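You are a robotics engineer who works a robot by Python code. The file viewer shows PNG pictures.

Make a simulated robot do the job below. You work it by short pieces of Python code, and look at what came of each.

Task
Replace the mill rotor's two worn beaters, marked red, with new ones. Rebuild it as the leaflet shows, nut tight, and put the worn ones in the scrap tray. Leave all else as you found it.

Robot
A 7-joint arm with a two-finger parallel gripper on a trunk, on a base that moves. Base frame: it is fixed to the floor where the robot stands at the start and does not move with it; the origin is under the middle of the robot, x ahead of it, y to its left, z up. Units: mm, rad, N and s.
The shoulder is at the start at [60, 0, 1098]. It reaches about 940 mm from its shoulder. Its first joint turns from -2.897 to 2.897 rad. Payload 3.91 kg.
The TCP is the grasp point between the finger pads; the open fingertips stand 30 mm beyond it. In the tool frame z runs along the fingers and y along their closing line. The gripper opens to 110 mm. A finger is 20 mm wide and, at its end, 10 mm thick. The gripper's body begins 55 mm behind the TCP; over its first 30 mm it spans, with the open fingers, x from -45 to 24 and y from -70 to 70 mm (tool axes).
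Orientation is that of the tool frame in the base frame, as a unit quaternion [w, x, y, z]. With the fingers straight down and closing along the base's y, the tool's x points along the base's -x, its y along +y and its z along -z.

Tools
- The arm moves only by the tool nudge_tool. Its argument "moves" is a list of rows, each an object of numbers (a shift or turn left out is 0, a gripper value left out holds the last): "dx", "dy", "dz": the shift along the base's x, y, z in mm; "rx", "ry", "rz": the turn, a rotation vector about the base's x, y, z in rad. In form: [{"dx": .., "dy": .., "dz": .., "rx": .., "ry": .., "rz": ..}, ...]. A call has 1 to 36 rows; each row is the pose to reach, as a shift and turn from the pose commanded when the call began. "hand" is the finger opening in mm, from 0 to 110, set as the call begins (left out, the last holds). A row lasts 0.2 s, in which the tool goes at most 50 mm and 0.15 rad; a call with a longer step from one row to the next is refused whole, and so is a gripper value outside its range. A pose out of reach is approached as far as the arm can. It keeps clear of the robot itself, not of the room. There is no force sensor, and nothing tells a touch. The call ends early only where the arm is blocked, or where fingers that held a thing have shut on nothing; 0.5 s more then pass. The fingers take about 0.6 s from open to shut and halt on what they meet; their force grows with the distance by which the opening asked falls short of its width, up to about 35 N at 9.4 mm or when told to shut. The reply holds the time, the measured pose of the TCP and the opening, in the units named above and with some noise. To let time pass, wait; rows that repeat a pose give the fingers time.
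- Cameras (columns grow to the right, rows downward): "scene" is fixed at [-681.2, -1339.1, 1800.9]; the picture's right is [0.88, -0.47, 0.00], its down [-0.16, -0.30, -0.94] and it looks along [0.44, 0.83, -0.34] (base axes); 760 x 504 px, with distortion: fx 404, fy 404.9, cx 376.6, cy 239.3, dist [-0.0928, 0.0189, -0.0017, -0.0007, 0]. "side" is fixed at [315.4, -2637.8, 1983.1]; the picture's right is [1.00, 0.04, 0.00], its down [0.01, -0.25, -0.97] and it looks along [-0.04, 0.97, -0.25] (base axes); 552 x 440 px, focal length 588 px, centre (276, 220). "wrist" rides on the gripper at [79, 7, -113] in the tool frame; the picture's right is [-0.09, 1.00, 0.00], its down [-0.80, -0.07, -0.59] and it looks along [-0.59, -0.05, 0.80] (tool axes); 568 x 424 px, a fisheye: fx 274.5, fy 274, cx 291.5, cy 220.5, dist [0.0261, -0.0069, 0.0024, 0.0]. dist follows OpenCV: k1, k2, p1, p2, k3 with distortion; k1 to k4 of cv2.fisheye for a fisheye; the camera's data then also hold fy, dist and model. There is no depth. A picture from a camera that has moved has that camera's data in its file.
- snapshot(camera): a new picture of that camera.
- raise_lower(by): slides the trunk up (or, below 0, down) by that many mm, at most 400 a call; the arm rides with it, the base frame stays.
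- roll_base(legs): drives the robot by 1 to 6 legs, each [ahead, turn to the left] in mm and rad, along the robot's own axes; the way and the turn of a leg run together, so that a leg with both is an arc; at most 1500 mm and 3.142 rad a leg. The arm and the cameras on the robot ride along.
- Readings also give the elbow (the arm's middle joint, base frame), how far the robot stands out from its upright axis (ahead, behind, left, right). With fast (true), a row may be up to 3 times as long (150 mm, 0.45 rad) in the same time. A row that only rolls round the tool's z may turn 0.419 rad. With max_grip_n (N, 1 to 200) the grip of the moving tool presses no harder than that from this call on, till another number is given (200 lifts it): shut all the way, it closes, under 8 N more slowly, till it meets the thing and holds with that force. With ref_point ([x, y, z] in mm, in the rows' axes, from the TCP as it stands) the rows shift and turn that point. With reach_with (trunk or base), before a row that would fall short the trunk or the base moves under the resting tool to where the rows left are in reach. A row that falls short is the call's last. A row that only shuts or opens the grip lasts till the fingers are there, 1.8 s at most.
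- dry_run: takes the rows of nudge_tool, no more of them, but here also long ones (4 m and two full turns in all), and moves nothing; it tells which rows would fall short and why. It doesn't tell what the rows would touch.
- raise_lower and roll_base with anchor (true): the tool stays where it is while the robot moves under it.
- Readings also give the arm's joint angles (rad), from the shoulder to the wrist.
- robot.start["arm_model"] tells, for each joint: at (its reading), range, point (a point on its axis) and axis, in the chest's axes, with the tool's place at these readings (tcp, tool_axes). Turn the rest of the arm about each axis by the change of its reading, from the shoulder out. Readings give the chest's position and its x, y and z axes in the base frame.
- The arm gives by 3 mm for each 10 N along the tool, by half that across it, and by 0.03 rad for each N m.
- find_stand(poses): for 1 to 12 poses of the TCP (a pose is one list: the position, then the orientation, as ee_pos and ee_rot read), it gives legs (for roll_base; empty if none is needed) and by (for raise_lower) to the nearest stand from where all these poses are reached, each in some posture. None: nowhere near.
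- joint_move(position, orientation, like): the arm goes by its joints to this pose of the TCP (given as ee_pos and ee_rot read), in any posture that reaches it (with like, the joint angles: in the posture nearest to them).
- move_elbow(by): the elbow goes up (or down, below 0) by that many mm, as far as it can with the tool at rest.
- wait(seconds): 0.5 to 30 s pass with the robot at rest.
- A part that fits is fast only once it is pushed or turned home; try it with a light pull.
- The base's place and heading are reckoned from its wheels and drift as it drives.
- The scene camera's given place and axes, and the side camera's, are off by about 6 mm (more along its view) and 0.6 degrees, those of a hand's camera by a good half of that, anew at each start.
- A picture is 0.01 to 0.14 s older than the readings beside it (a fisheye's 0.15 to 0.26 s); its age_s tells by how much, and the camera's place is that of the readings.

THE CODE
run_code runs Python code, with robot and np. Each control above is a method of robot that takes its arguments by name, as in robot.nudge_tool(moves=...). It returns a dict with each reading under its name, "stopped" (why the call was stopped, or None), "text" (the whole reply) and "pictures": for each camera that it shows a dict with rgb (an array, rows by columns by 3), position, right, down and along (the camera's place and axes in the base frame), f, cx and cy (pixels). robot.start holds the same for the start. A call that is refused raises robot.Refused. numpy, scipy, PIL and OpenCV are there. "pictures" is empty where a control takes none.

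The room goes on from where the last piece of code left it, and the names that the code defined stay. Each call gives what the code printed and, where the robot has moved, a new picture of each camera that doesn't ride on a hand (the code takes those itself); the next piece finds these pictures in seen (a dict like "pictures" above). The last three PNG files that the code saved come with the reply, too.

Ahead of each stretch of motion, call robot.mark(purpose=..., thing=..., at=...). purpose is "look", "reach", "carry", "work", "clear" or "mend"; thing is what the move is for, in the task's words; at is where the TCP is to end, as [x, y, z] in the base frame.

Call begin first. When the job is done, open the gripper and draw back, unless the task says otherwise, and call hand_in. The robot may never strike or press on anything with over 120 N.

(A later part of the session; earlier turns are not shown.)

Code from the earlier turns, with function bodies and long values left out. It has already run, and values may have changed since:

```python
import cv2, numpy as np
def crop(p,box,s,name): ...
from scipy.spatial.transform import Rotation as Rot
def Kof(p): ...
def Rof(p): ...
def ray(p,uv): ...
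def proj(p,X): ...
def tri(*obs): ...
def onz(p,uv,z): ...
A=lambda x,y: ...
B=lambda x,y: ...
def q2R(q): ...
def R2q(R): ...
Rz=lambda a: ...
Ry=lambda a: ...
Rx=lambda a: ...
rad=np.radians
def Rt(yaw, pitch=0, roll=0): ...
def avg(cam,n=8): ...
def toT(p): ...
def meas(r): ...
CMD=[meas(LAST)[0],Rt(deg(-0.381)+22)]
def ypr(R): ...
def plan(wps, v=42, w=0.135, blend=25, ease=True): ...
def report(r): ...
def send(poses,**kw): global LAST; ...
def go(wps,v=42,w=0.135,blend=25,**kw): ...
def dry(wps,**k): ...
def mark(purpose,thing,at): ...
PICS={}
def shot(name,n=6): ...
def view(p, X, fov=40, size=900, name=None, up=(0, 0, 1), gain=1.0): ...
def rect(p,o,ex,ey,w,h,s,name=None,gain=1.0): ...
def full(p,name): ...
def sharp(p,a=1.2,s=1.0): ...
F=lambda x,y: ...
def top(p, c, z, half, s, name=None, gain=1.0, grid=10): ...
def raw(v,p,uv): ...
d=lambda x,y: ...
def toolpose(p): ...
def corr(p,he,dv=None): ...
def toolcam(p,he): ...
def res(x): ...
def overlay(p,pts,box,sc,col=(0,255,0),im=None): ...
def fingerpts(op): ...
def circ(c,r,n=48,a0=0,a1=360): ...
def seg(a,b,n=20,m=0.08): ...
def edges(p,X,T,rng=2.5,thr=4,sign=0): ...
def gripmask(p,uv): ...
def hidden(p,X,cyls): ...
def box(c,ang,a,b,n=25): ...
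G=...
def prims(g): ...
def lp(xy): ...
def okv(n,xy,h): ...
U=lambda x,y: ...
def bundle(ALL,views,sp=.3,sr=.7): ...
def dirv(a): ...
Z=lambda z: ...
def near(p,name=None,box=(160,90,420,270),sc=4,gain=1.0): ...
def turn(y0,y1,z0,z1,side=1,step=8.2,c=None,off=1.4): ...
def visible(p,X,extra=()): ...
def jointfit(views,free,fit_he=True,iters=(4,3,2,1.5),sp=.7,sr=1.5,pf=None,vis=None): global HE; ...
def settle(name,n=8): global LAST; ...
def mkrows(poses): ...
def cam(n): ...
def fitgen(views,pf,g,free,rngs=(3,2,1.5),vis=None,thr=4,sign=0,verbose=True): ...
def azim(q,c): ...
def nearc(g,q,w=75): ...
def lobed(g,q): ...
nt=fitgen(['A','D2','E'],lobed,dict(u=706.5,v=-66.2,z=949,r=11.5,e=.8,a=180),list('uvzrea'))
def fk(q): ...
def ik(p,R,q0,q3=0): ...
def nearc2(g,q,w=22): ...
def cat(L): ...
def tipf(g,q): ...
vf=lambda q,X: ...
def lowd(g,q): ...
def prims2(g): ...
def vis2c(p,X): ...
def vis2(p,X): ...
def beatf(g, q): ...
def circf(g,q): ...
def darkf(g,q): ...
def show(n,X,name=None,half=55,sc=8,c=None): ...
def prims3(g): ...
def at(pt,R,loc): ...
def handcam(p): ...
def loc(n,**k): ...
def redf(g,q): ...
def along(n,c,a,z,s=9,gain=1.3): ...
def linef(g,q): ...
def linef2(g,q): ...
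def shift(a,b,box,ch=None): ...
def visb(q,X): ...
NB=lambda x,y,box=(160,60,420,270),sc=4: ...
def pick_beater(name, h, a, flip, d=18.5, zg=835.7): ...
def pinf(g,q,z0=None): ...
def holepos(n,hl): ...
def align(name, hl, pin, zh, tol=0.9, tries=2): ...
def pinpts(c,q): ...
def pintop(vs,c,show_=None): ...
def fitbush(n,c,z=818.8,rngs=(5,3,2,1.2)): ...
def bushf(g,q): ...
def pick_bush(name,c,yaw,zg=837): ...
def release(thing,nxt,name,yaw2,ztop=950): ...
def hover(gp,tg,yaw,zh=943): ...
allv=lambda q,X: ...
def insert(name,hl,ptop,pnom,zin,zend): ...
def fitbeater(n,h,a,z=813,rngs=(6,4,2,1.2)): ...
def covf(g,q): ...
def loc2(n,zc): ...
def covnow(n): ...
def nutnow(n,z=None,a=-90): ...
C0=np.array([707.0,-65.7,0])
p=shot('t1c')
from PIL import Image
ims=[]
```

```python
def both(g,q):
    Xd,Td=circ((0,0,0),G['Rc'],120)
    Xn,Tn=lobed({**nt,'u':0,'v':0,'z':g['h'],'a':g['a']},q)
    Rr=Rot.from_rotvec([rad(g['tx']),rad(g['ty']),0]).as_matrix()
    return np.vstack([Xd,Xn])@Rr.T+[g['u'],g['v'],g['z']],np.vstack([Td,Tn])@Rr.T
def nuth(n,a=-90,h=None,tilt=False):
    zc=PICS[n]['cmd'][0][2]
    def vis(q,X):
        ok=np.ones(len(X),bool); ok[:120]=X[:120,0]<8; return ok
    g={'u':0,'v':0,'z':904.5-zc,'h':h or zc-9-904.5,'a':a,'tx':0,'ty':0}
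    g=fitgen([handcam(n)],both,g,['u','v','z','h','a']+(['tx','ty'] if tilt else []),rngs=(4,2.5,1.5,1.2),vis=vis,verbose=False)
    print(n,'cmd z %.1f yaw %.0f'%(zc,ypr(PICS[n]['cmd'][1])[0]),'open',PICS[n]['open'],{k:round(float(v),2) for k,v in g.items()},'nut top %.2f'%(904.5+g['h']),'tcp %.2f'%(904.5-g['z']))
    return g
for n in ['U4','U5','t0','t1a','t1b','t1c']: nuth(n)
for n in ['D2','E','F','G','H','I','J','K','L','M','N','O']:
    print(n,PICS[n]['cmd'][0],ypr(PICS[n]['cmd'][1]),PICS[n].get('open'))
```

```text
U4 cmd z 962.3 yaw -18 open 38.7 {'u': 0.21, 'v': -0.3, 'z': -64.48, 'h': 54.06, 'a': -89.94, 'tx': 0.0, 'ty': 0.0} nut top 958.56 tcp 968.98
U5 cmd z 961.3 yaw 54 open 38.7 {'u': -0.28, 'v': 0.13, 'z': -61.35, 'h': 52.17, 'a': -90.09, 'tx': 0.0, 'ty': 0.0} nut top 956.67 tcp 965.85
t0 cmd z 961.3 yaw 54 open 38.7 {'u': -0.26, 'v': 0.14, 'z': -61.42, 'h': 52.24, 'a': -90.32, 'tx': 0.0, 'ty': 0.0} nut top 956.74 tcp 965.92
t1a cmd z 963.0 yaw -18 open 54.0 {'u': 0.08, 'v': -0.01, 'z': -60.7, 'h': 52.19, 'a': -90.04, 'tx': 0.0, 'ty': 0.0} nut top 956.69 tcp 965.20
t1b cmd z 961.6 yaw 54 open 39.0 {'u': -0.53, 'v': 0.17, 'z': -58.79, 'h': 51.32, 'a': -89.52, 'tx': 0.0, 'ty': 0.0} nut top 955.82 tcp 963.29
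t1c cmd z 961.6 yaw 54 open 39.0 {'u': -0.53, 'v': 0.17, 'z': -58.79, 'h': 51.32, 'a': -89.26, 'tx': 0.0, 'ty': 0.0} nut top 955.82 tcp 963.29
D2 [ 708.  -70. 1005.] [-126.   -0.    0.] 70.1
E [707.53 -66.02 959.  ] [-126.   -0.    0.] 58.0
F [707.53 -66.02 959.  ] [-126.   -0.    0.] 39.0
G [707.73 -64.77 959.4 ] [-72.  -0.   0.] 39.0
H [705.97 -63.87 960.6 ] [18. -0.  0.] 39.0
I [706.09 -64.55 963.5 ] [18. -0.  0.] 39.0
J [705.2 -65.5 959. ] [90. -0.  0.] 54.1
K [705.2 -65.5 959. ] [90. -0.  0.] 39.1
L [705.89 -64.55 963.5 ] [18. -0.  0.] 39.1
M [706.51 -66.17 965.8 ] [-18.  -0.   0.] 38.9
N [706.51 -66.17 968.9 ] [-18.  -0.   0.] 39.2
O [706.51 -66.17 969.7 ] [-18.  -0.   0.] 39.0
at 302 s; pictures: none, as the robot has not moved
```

```python
for n in ['E','F','G','H','I','J','K','L','M','N','O']:
    for a in (90,-90):
        try: nuth(n,a)
        except Exception as e: print(n,a,e)
```

```text
E cmd z 959.0 yaw -126 open 58.0 {'u': 0.18, 'v': -0.96, 'z': -55.73, 'h': 45.78, 'a': 89.03, 'tx': 0.0, 'ty': 0.0} nut top 950.28 tcp 960.23
E cmd z 959.0 yaw -126 open 58.0 {'u': 0.19, 'v': -0.96, 'z': -55.72, 'h': 45.76, 'a': -126.99, 'tx': 0.0, 'ty': 0.0} nut top 950.26 tcp 960.22
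F cmd z 959.0 yaw -126 open 39.0 {'u': -0.71, 'v': -0.03, 'z': -55.57, 'h': 46.03, 'a': 89.27, 'tx': 0.0, 'ty': 0.0} nut top 950.53 tcp 960.07
F cmd z 959.0 yaw -126 open 39.0 {'u': -0.7, 'v': -0.03, 'z': -55.6, 'h': 46.06, 'a': -54.78, 'tx': 0.0, 'ty': 0.0} nut top 950.56 tcp 960.10
G cmd z 959.4 yaw -72 open 39.0 {'u': -0.73, 'v': -0.14, 'z': -55.46, 'h': 45.8, 'a': 88.8, 'tx': 0.0, 'ty': 0.0} nut top 950.30 tcp 959.96
G cmd z 959.4 yaw -72 open 39.0 {'u': -0.73, 'v': -0.13, 'z': -55.43, 'h': 45.78, 'a': -127.05, 'tx': 0.0, 'ty': 0.0} nut top 950.28 tcp 959.93
H cmd z 960.6 yaw 18 open 39.0 {'u': -1.03, 'v': 0.07, 'z': -56.71, 'h': 47.63, 'a': 88.81, 'tx': 0.0, 'ty': 0.0} nut top 952.13 tcp 961.21
H cmd z 960.6 yaw 18 open 39.0 {'u': -1.02, 'v': 0.06, 'z': -56.78, 'h': 47.71, 'a': -55.07, 'tx': 0.0, 'ty': 0.0} nut top 952.21 tcp 961.28
I cmd z 963.5 yaw 18 open 39.0 {'u': -1.32, 'v': 0.04, 'z': -53.55, 'h': 44.87, 'a': 88.96, 'tx': 0.0, 'ty': 0.0} nut top 949.37 tcp 958.05
I cmd z 963.5 yaw 18 open 39.0 {'u': -1.31, 'v': 0.03, 'z': -53.61, 'h': 44.92, 'a': -55.0, 'tx': 0.0, 'ty': 0.0} nut top 949.42 tcp 958.11
J cmd z 959.0 yaw 90 open 54.1 {'u': -0.42, 'v': -0.64, 'z': -52.73, 'h': 44.81, 'a': 86.85, 'tx': 0.0, 'ty': 0.0} nut top 949.31 tcp 957.23
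J cmd z 959.0 yaw 90 open 54.1 {'u': -0.42, 'v': -0.64, 'z': -52.75, 'h': 44.84, 'a': -57.25, 'tx': 0.0, 'ty': 0.0} nut top 949.34 tcp 957.25
K cmd z 959.0 yaw 90 open 39.1 {'u': -1.01, 'v': 0.15, 'z': -53.65, 'h': 45.56, 'a': 89.56, 'tx': 0.0, 'ty': 0.0} nut top 950.06 tcp 958.15
K cmd z 959.0 yaw 90 open 39.1 {'u': -1.07, 'v': 0.23, 'z': -53.55, 'h': 46.97, 'a': -93.99, 'tx': 0.0, 'ty': 0.0} nut top 951.47 tcp 958.05
L cmd z 963.5 yaw 18 open 39.1 {'u': -0.89, 'v': 0.11, 'z': -58.08, 'h': 49.4, 'a': 89.95, 'tx': 0.0, 'ty': 0.0} nut top 953.90 tcp 962.58
L cmd z 963.5 yaw 18 open 39.1 {'u': -0.88, 'v': 0.09, 'z': -58.36, 'h': 49.65, 'a': -126.06, 'tx': 0.0, 'ty': 0.0} nut top 954.15 tcp 962.86
M cmd z 965.8 yaw -18 open 38.9 {'u': -0.34, 'v': -0.15, 'z': -60.11, 'h': 51.2, 'a': 52.8, 'tx': 0.0, 'ty': 0.0} nut top 955.70 tcp 964.61
M cmd z 965.8 yaw -18 open 38.9 {'u': -0.34, 'v': -0.15, 'z': -60.14, 'h': 51.23, 'a': -91.18, 'tx': 0.0, 'ty': 0.0} nut top 955.73 tcp 964.64
N cmd z 968.9 yaw -18 open 39.2 {'u': -0.81, 'v': -0.13, 'z': -63.13, 'h': 54.07, 'a': 125.89, 'tx': 0.0, 'ty': 0.0} nut top 958.57 tcp 967.63
N cmd z 968.9 yaw -18 open 39.2 {'u': -0.8, 'v': -0.13, 'z': -63.13, 'h': 54.05, 'a': -90.02, 'tx': 0.0, 'ty': 0.0} nut top 958.55 tcp 967.63
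O cmd z 969.7 yaw -18 open 39.0 {'u': -0.01, 'v': 0.33, 'z': -69.07, 'h': 60.77, 'a': 125.5, 'tx': 0.0, 'ty': 0.0} nut top 965.27 tcp 973.57
O cmd z 969.7 yaw -18 open 39.0 {'u': -0.01, 'v': 0.34, 'z': -68.94, 'h': 60.64, 'a': -90.48, 'tx': 0.0, 'ty': 0.0} nut top 965.14 tcp 973.44
at 302 s; pictures: none, as the robot has not moved
```

```python
def rewind(zg,y0=-306,y1=-18):
    send([(C0+Z(zg),Rt(y0))],hand=54)
    send(turn(y0,y1,zg,zg,step=23,off=.4,side=-1))
    send([(CMD[0],CMD[1])],hand=0)
mark('work','nut',C0+Z(959.6))
rewind(962.2)
send(turn(-18,-306,962.2,961.0,side=-1,step=20,off=.4))
p=shot('t2'); nuth('t2'); nutnow('t2')
rewind(961.2)
send(turn(-18,-306,961.2,960.0,side=-1,step=20,off=.4))
p=shot('t3'); nuth('t3'); nutnow('t3'); near(p,'a.png',(110,20,470,280),3)
```

```text
t 302.3 pos [706.71 -66.61 961.6 ] ypr [53.8   0.08 -0.14] err [-0.29 -0.91 -0.6 ] open 54.0 q [0.632, 0.457, 0.67, 2.183, 2.665, -0.642, 2.585] chest z 1098.3  
t 305.4 pos [707.14 -66.87 961.7 ] ypr [-17.52  -0.08   0.22] err [ 0.26 -0.79 -0.5 ] open 54.0 q [1.112, 1.159, 1.524, 2.178, 1.892, -1.3, -1.819] chest z 1098.0  
t 306.0 pos [707.21 -66.52 961.7 ] ypr [-17.99   0.07   0.15] err [ 0.34 -0.44 -0.5 ] open 39.1 q [1.11, 1.157, 1.522, 2.178, 1.894, -1.299, -1.812] chest z 1097.9  
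t 309.9 pos [706.43 -66.18 961.4 ] ypr [54.05  0.03  0.11] err [-0.89 -0.25  0.4 ] open 39.1 q [0.641, 0.468, 0.684, 2.178, 2.655, -0.653, 2.59] chest z 1098.4  
t2 cmd z 961.0 yaw 54 open 39.1 {'u': -0.81, 'v': 0.05, 'z': -57.13, 'h': 49.22, 'a': -89.43, 'tx': 0.0, 'ty': 0.0} nut top 953.72 tcp 961.63
{'u': -0.77, 'v': 0.05, 'z': -7.97, 'a': -89.59} n [60] mad 0.08
t2 nut [705.88 -66.18 953.36] angle -35.7
t 311.3 pos [706.23 -65.94 961.8 ] ypr [54.05  0.03  0.11] err [-0.77 -0.24  0.6 ] open 54.1 q [0.642, 0.466, 0.686, 2.178, 2.656, -0.653, 2.59] chest z 1098.4  
t 314.4 pos [706.12 -66.74 961.2 ] ypr [-17.88   0.03   0.25] err [-0.76 -0.66  0.  ] open 54.1 q [1.11, 1.162, 1.52, 2.18, 1.888, -1.3, -1.81] chest z 1098.2  
t 315.4 pos [706.36 -66.54 961.1 ] ypr [-18.13  -0.08   0.22] err [-0.52 -0.46 -0.1 ] open 39.2 q [1.108, 1.162, 1.52, 2.18, 1.888, -1.299, -1.808] chest z 1098.2  
t 318.8 pos [706.93 -64.47 959.  ] ypr [54.05  0.14  0.08] err [-0.4   1.46 -1.  ] open 39.2 q [0.641, 0.471, 0.682, 2.18, 2.649, -0.648, 2.595] chest z 1098.4  
t3 cmd z 960.0 yaw 54 open 39.2 {'u': -0.64, 'v': 0.16, 'z': -55.38, 'h': 47.76, 'a': -89.6, 'tx': 0.0, 'ty': 0.0} nut top 952.26 tcp 959.88
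{'u': -0.59, 'v': 0.14, 'z': -7.69, 'a': -89.64} n [60] mad 0.10
t3 nut [706.61 -66.55 951.25] angle -35.61
at 319 s; pictures: scene, side, a.png
```

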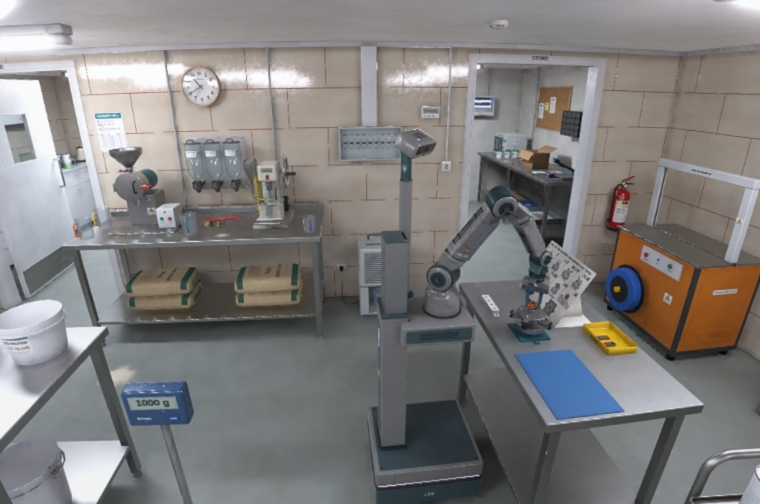

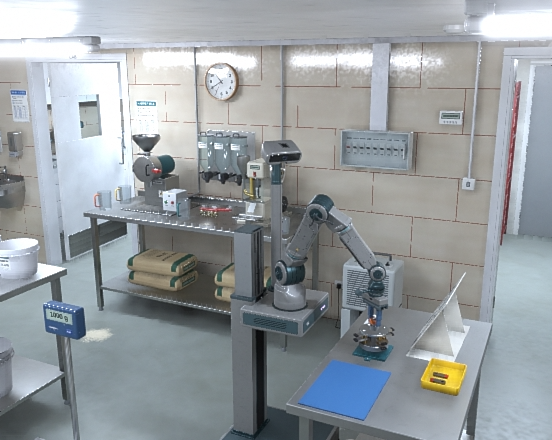

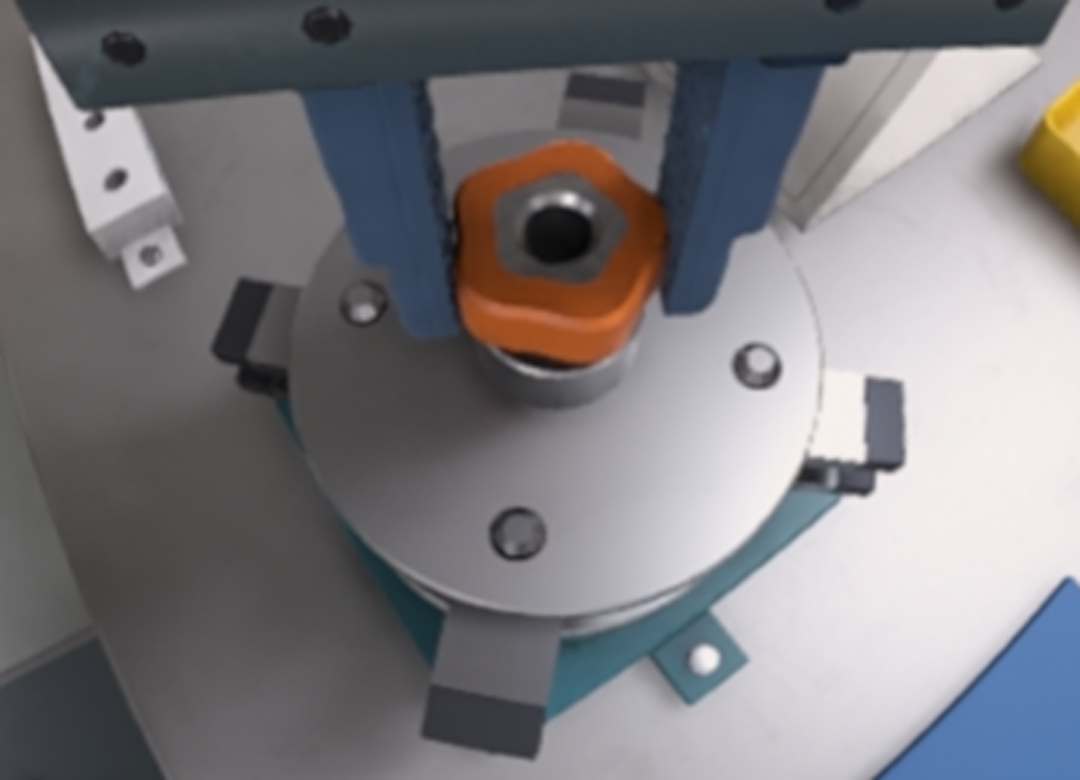

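```python
mark('work','nut',C0+Z(958.9))
def wrap(a): return (a+180)%360-180
def part(y0,y1,z0,z1,name,step=12):
    r=send(turn(y0,y1,z0,z1,side=-1,step=step,off=.4))
    lag=wrap(ypr(meas(r)[1])[0]-y1); shot(name); c,gh=nutnow(name)
    print('   lag %.2f slip %.2f open %.1f'%(lag,gh['a']+90,r['opening']))
    return abs(lag)>0.9 or abs(gh['a']+90)>1.8 or r['opening']>39.7
rewind(960.2)
y,z=-18,960.2
for k,(y1,st) in enumerate([(-174,20),(-246,12),(-316,12)]):
    z1=z-1.5*(y-y1)/360
    tight=part(y,y1,z,z1,'t4%d'%k,st); y,z=y1,z1
    if tight: break
print(tight,y,z); nuth('t4%d'%k); near(PICS['t4%d'%k],'a.png',(110,20,470,280),3)
```

```text
t 319.4 pos [708.01 -66.09 959.1 ] ypr [53.8   0.03  0.11] err [ 1.01 -0.39 -1.1 ] open 54.1 q [0.641, 0.469, 0.684, 2.178, 2.651, -0.649, 2.595] chest z 1098.6  
t 322.6 pos [706.17 -66.61 959.8 ] ypr [-17.77   0.08  -0.22] err [-0.7  -0.53 -0.4 ] open 54.1 q [1.11, 1.176, 1.527, 2.182, 1.874, -1.316, -1.801] chest z 1098.6  
t 323.6 pos [707.66 -65.47 959.8 ] ypr [-17.62   0.04  -0.11] err [ 0.78  0.61 -0.4 ] open 39.0 q [1.11, 1.178, 1.529, 2.183, 1.876, -1.314, -1.803] chest z 1098.6  
t 325.7 pos [706.45 -65.96 958.7 ] ypr [-174.1     0.11    0.02] err [-0.51 -0.66 -0.85] open 39.0 q [1.007, 0.77, 1.213, 2.18, 2.175, -0.915, 0.709] chest z 1096.4  
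{'u': 0.07, 'v': 0.01, 'z': -9.69, 'a': -90.0} n [60] mad 0.07
t40 nut [706.9  -66.26 948.69] angle -264.17
   lag -0.10 slip 0.00 open 39.0
t 327.3 pos [706.49 -66.05 958.3 ] ypr [113.78  -0.     0.  ] err [-0.88 -0.52 -0.95] open 39.0 q [0.85, 0.586, 0.96, 2.18, 2.409, -0.742, 1.768] chest z 1098.0  
{'u': 0.17, 'v': -0.09, 'z': -9.84, 'a': -90.1} n [60] mad 0.08
t41 nut [706.93 -65.78 948.93] angle 23.56
   lag -0.22 slip -0.10 open 39.0
t 328.9 pos [707.17 -65.89 959.2 ] ypr [44.37  0.11 -0.02] err [-0.1   0.1   0.24] open 39.0 q [0.625, 0.464, 0.663, 2.182, 2.662, -0.639, 2.752] chest z 1097.5  
{'u': -0.48, 'v': 0.04, 'z': -8.98, 'a': -89.8} n [60] mad 0.17
t42 nut [704.87 -65.69 949.77] angle -45.57
   lag 0.37 slip 0.20 open 39.0
False -316 958.9583333333335
t42 cmd z 959.0 yaw 44 open 39.0 {'u': -0.51, 'v': 0.1, 'z': -55.22, 'h': 46.29, 'a': -89.85, 'tx': 0.0, 'ty': 0.0} nut top 950.79 tcp 959.72
at 329 s; pictures: scene, side, a.png
```

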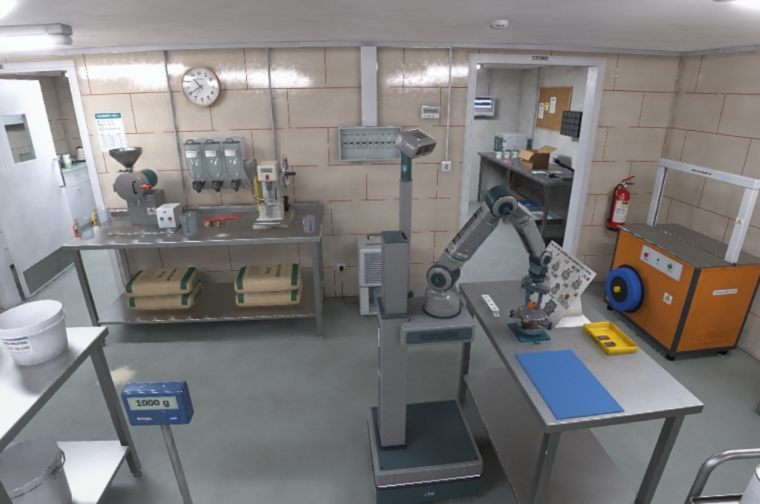

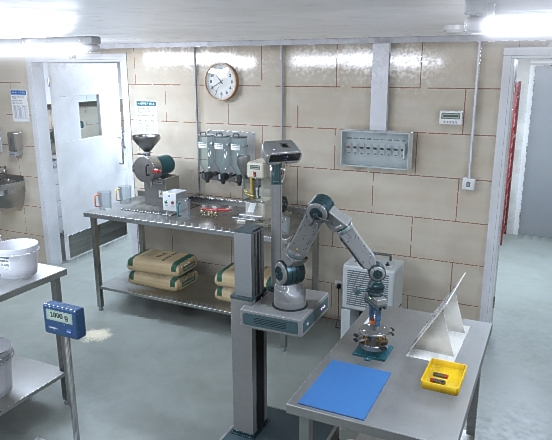

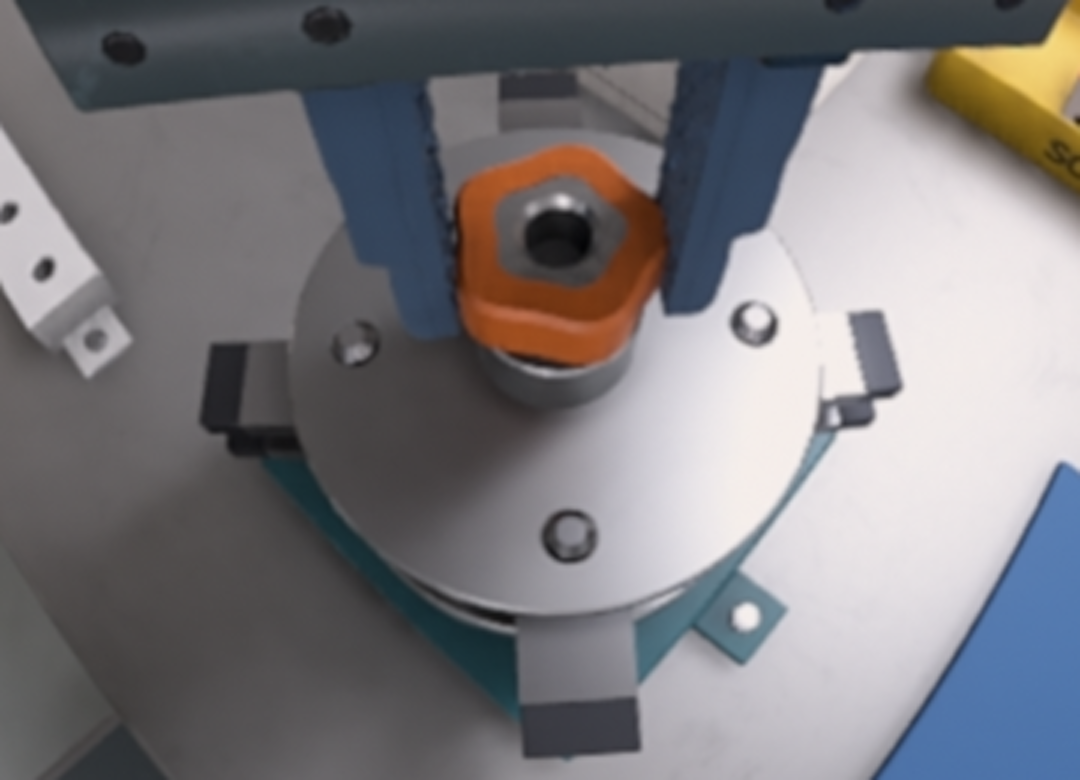

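```python
mark('work','nut',C0+Z(958.7))
rewind(959.2,-316,-28)
y,z=-28,959.2
for k,y1 in enumerate(range(-64,-317,-36)):
    z1=z-1.5*(y-y1)/360
    tight=part(y,y1,z,z1,'t5%d'%k,9); y,z=y1,z1
    if tight: break
print(tight,y,z); nuth('t5%d'%k); near(PICS['t5%d'%k],'a.png',(110,20,470,280),3)
```

```text
t 329.5 pos [707.27 -65.85 959.1 ] ypr [44.37 -0.    0.  ] err [ 0.27 -0.15 -0.1 ] open 53.9 q [0.625, 0.464, 0.663, 2.182, 2.662, -0.639, 2.754] chest z 1097.5  
t 332.6 pos [707.12 -65.48 959.2 ] ypr [-27.9    0.01   0.26] err [0.31 0.58 0.  ] open 53.9 q [1.108, 1.152, 1.508, 2.182, 1.888, -1.283, -1.637] chest z 1097.9  
t 333.6 pos [707.06 -65.07 959.  ] ypr [-27.69   0.11   0.3 ] err [ 0.25  0.98 -0.2 ] open 39.1 q [1.108, 1.152, 1.506, 2.182, 1.887, -1.281, -1.637] chest z 1097.9  
t 334.8 pos [706.93 -65.01 958.9 ] ypr [-63.38  -0.08   0.08] err [ 0.29  0.86 -0.15] open 40.9 q [1.1, 1.079, 1.459, 2.18, 1.934, -1.211, -1.047] chest z 1097.8  
{'u': -1.04, 'v': 0.07, 'z': -8.42, 'a': -74.28} n [60] mad 0.12
t50 nut [705.8  -64.62 949.84] angle -137.63
   lag 0.62 slip 15.72 open 40.9
True -64 959.0500000000001
t50 cmd z 959.1 yaw -64 open 40.9 {'u': -0.03, 'v': -0.2, 'z': -55.04, 'h': 45.04, 'a': -75.06, 'tx': 0.0, 'ty': 0.0} nut top 949.54 tcp 959.54
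at 335 s; pictures: scene, side, a.png
```

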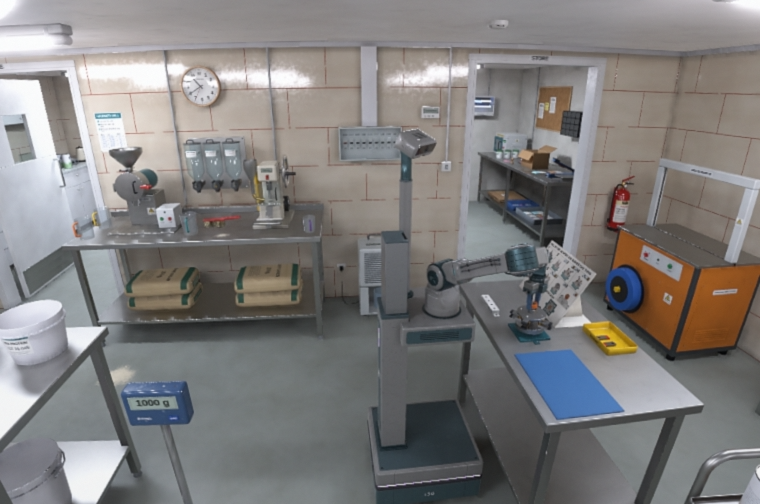

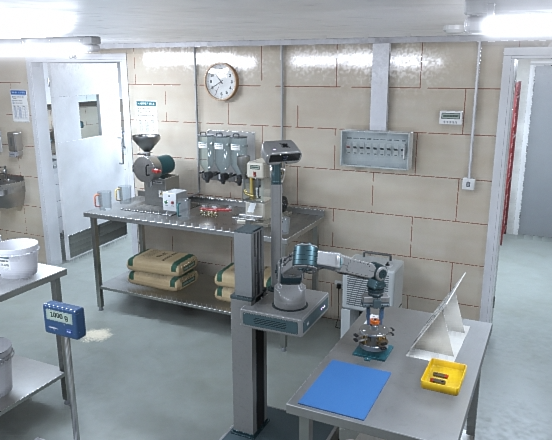

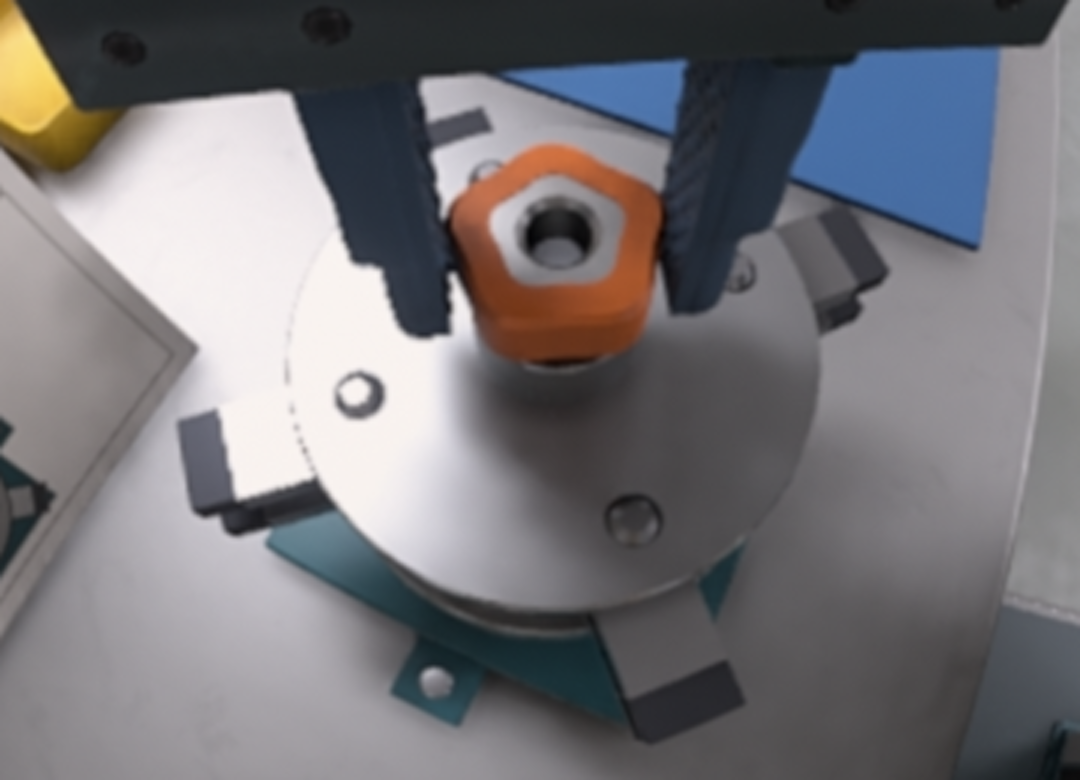

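```python
def pinang(n,g):
    def pf(h,q):
        L=[circ((h['u']+G['Rp']*np.cos(rad(h['b']+90*k)),h['v']+G['Rp']*np.sin(rad(h['b']+90*k)),h['z']),G['rh'],20) for k in range(4)]
        return np.vstack([l[0] for l in L]),np.vstack([l[1] for l in L])
    yaw=ypr(PICS[n]['cmd'][1])[0]
    h=fitgen([handcam(n)],pf,{'u':g['u'],'v':g['v'],'z':g['z'],'b':G['a0']+45-yaw-1},['b'],rngs=(4,3,2,1.2),vis=lambda q,X:X[:,0]<0,verbose=False)
    yv=G['a0']+45-h['b']; print(n,'visual yaw %.2f nut angle %.2f'%(yv,yv+g['a']))
pinang('t50',nuth('t50',-74))
r=send(turn(-64,-92,959.05,959.0,side=1,step=7,off=.1))
print('lag',wrap(ypr(meas(r)[1])[0]+92))
p=shot('t6'); near(p,'a.png',(110,20,470,280),3)
c,gh=nutnow('t6',None,-47); pinang('t6',nuth('t6',gh['a']))
```

```text
t50 cmd z 959.1 yaw -64 open 40.9 {'u': -0.03, 'v': -0.19, 'z': -55.05, 'h': 45.07, 'a': -75.17, 'tx': 0.0, 'ty': 0.0} nut top 949.57 tcp 959.55
t50 visual yaw -60.64 nut angle -135.81
t 336.0 pos [707.49 -65.87 957.6 ] ypr [-90.75  -0.     0.  ] err [ 0.39 -0.16 -1.4 ] open 41.2 q [1.089, 1.012, 1.412, 2.182, 1.976, -1.143, -0.595] chest z 1097.8  
lag 1.2530582434738449
{'u': -1.32, 'v': 0.08, 'z': -7.66, 'a': -47.05} n [60] mad 0.08
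t6 nut [706.68 -64.98 950.59] angle -137.91
t6 cmd z 959.0 yaw -92 open 41.2 {'u': -0.07, 'v': -0.25, 'z': -54.46, 'h': 44.88, 'a': -46.58, 'tx': 0.0, 'ty': 0.0} nut top 949.38 tcp 958.96
t6 visual yaw -85.77 nut angle -132.35
at 336 s; pictures: scene, side, a.png
```

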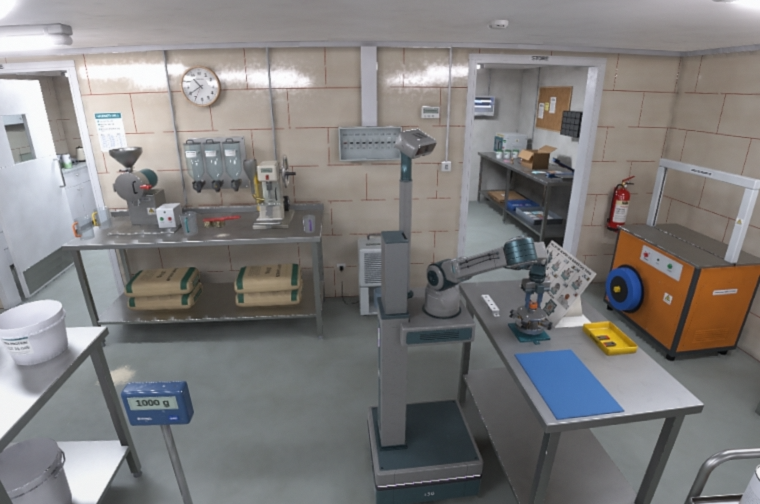

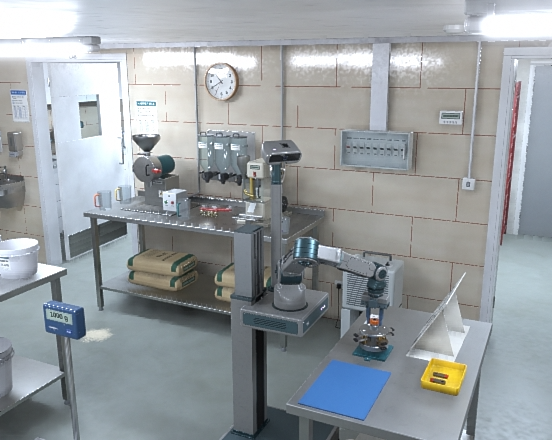

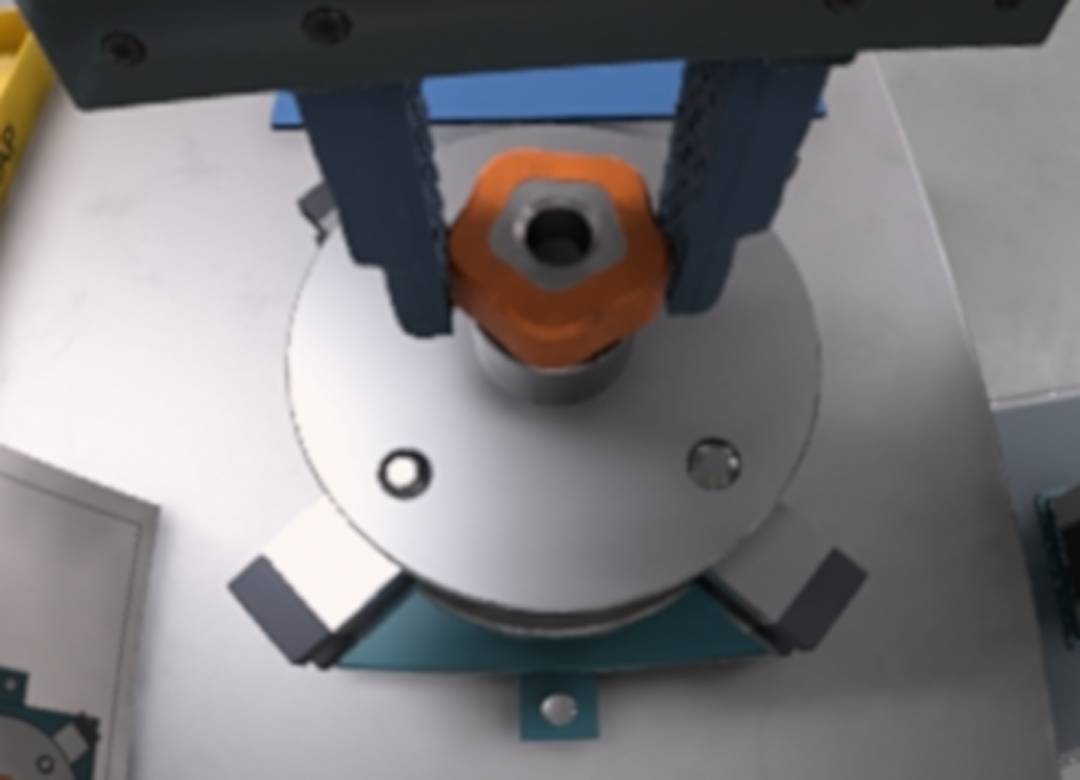

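```python
mark('work','nut',CMD[0]+Z(3))
r=send([(CMD[0]+Z(3),CMD[1])]*2)
p=shot('t7'); near(p,'a.png',(110,20,470,280),3)
c,gh=nutnow('t7',None,-46); nuth('t7',gh['a'],h=45)
```

```text
t 336.4 pos [707.58 -65.83 957.6 ] ypr [-91.    -0.16  -0.03] err [ 0.48 -0.12 -4.4 ] open 40.5 q [1.089, 1.009, 1.414, 2.183, 1.977, -1.141, -0.592] chest z 1097.6  
{'u': -1.03, 'v': 0.15, 'z': -7.72, 'a': -42.78} n [60] mad 0.11
t7 nut [706.74 -65.29 950.55] angle -133.8
t7 cmd z 962.0 yaw -92 open 40.5 {'u': 0.08, 'v': -0.15, 'z': -54.26, 'h': 44.85, 'a': -42.42, 'tx': 0.0, 'ty': 0.0} nut top 949.35 tcp 958.76
at 336 s; pictures: scene, side, a.png
```

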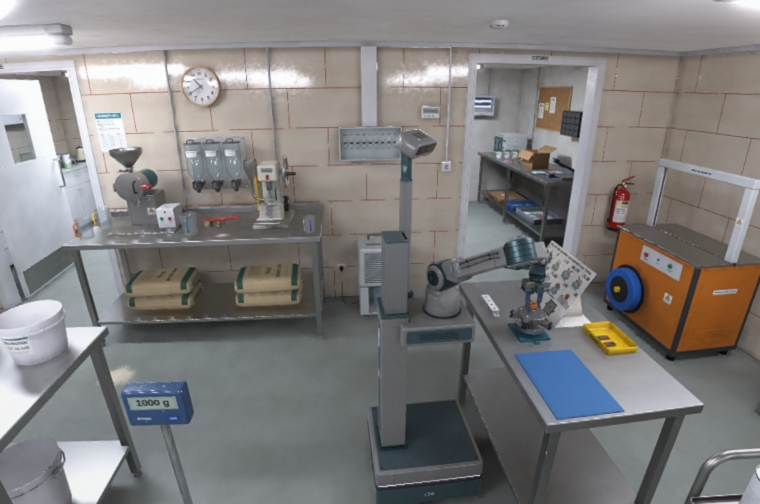

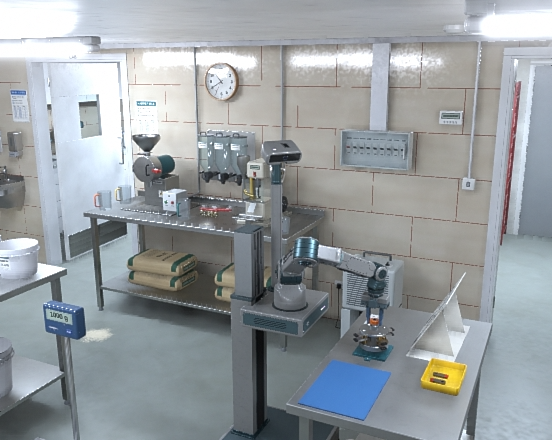

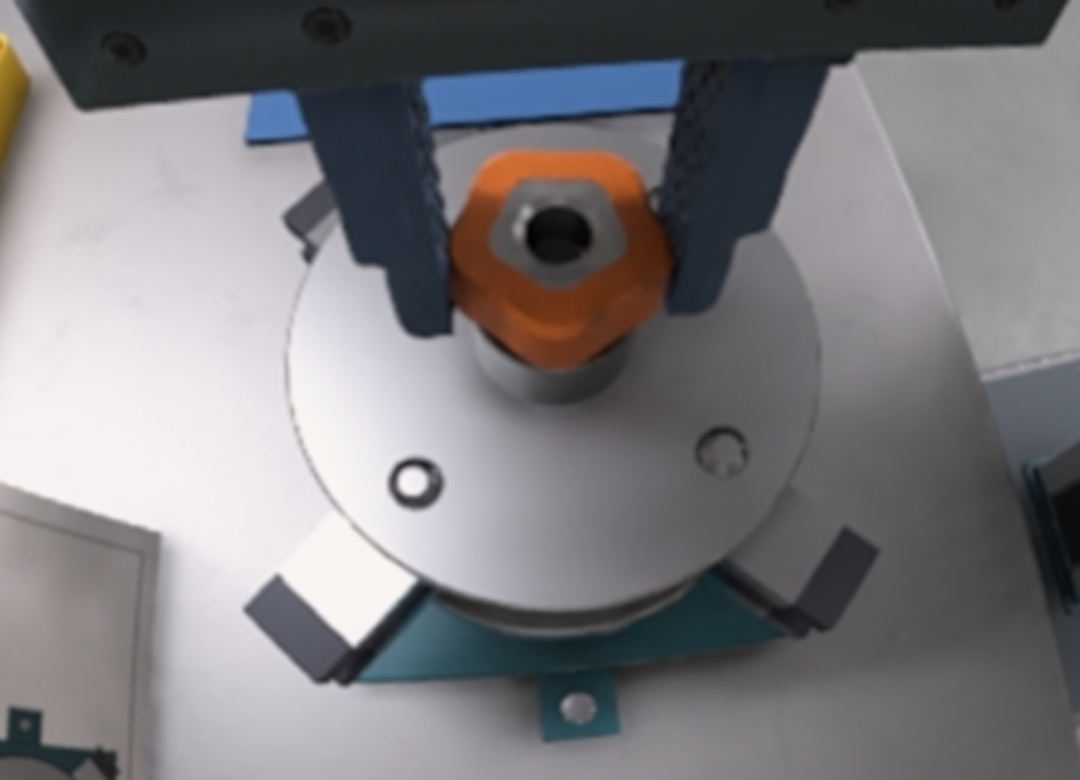

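```python
end=np.array([630.,-66,1085])
mark('clear','nut',end)
send([(CMD[0],CMD[1])],hand=70)
go([(np.array([707.,-65.7,1015]),Rt(-92)),(end,Rt(-92))],blend=30)
p=settle('fin'); full(p,'a.png')
crop(avg('side'),(290,260,490,430),5,'b.png')
crop(avg('scene'),(460,225,660,425),5,'c.png')
```

```text
t 337.2 pos [708.11 -67.13 961.4 ] ypr [-91.92  -0.     0.  ] err [ 1.01 -1.42 -0.6 ] open 69.8 q [1.091, 1.004, 1.417, 2.18, 1.986, -1.143, -0.579] chest z 1097.8  
t 338.7 pos [ 631.52  -65.5  1082.9 ] ypr [-91.92   0.06   0.1 ] err [ 1.52  0.5  -2.1 ] open 69.8 q [1.41, 0.867, 1.868, 2.278, 2.288, -1.316, -0.649] chest z 1098.2
at 339 s; pictures: scene, side, a.png, b.png, c.png
```

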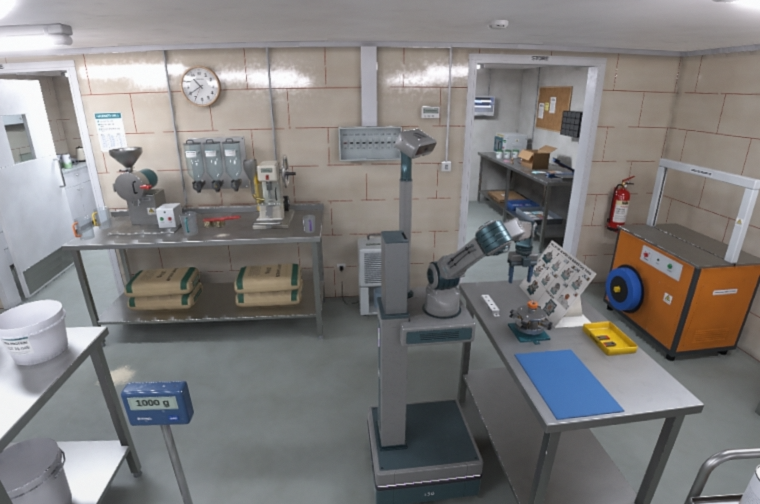

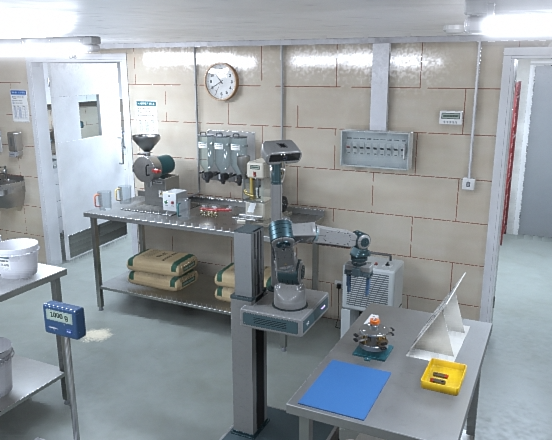

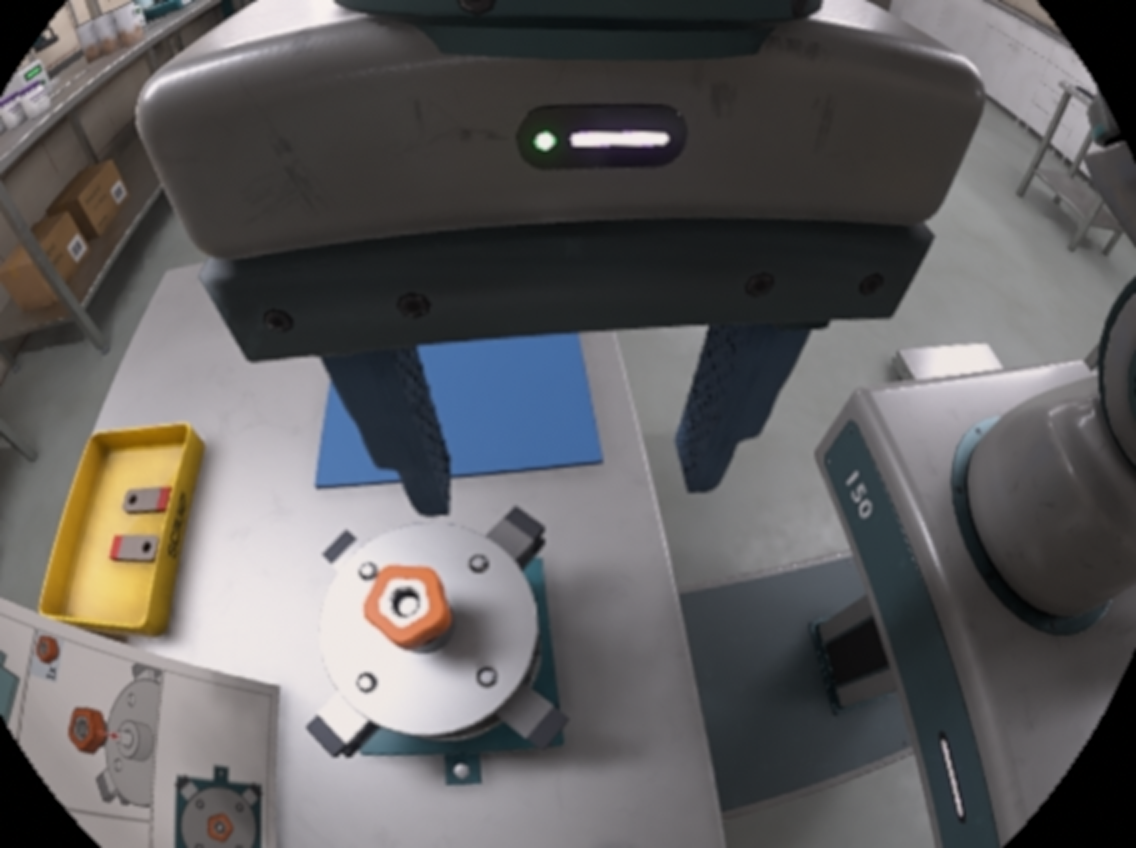

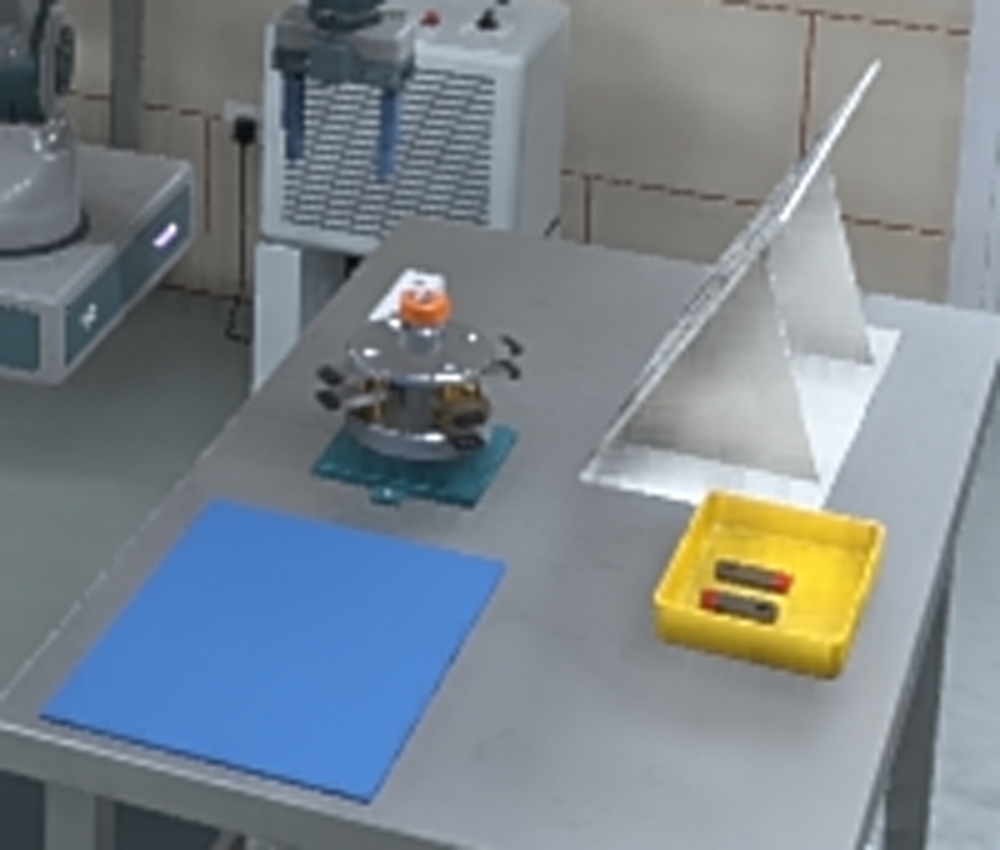

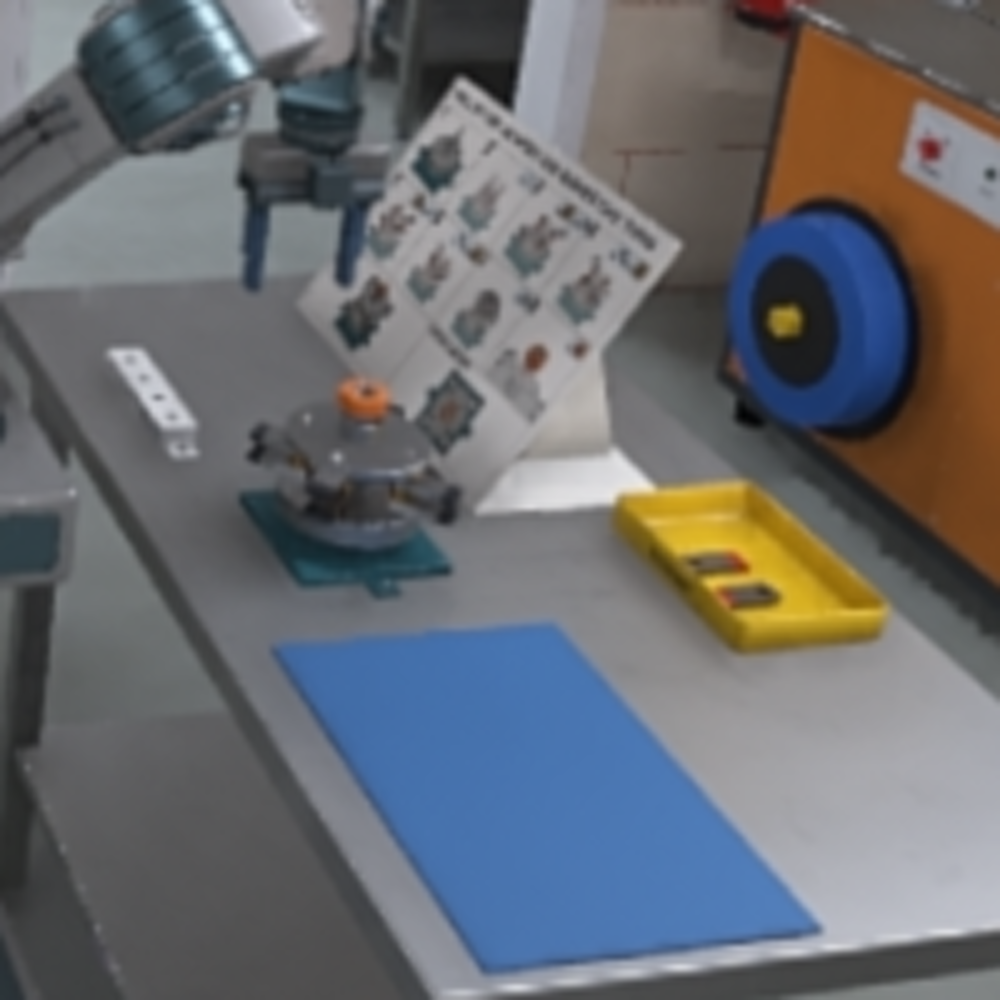

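Request:
hand_in()

```text
Handed in.
```

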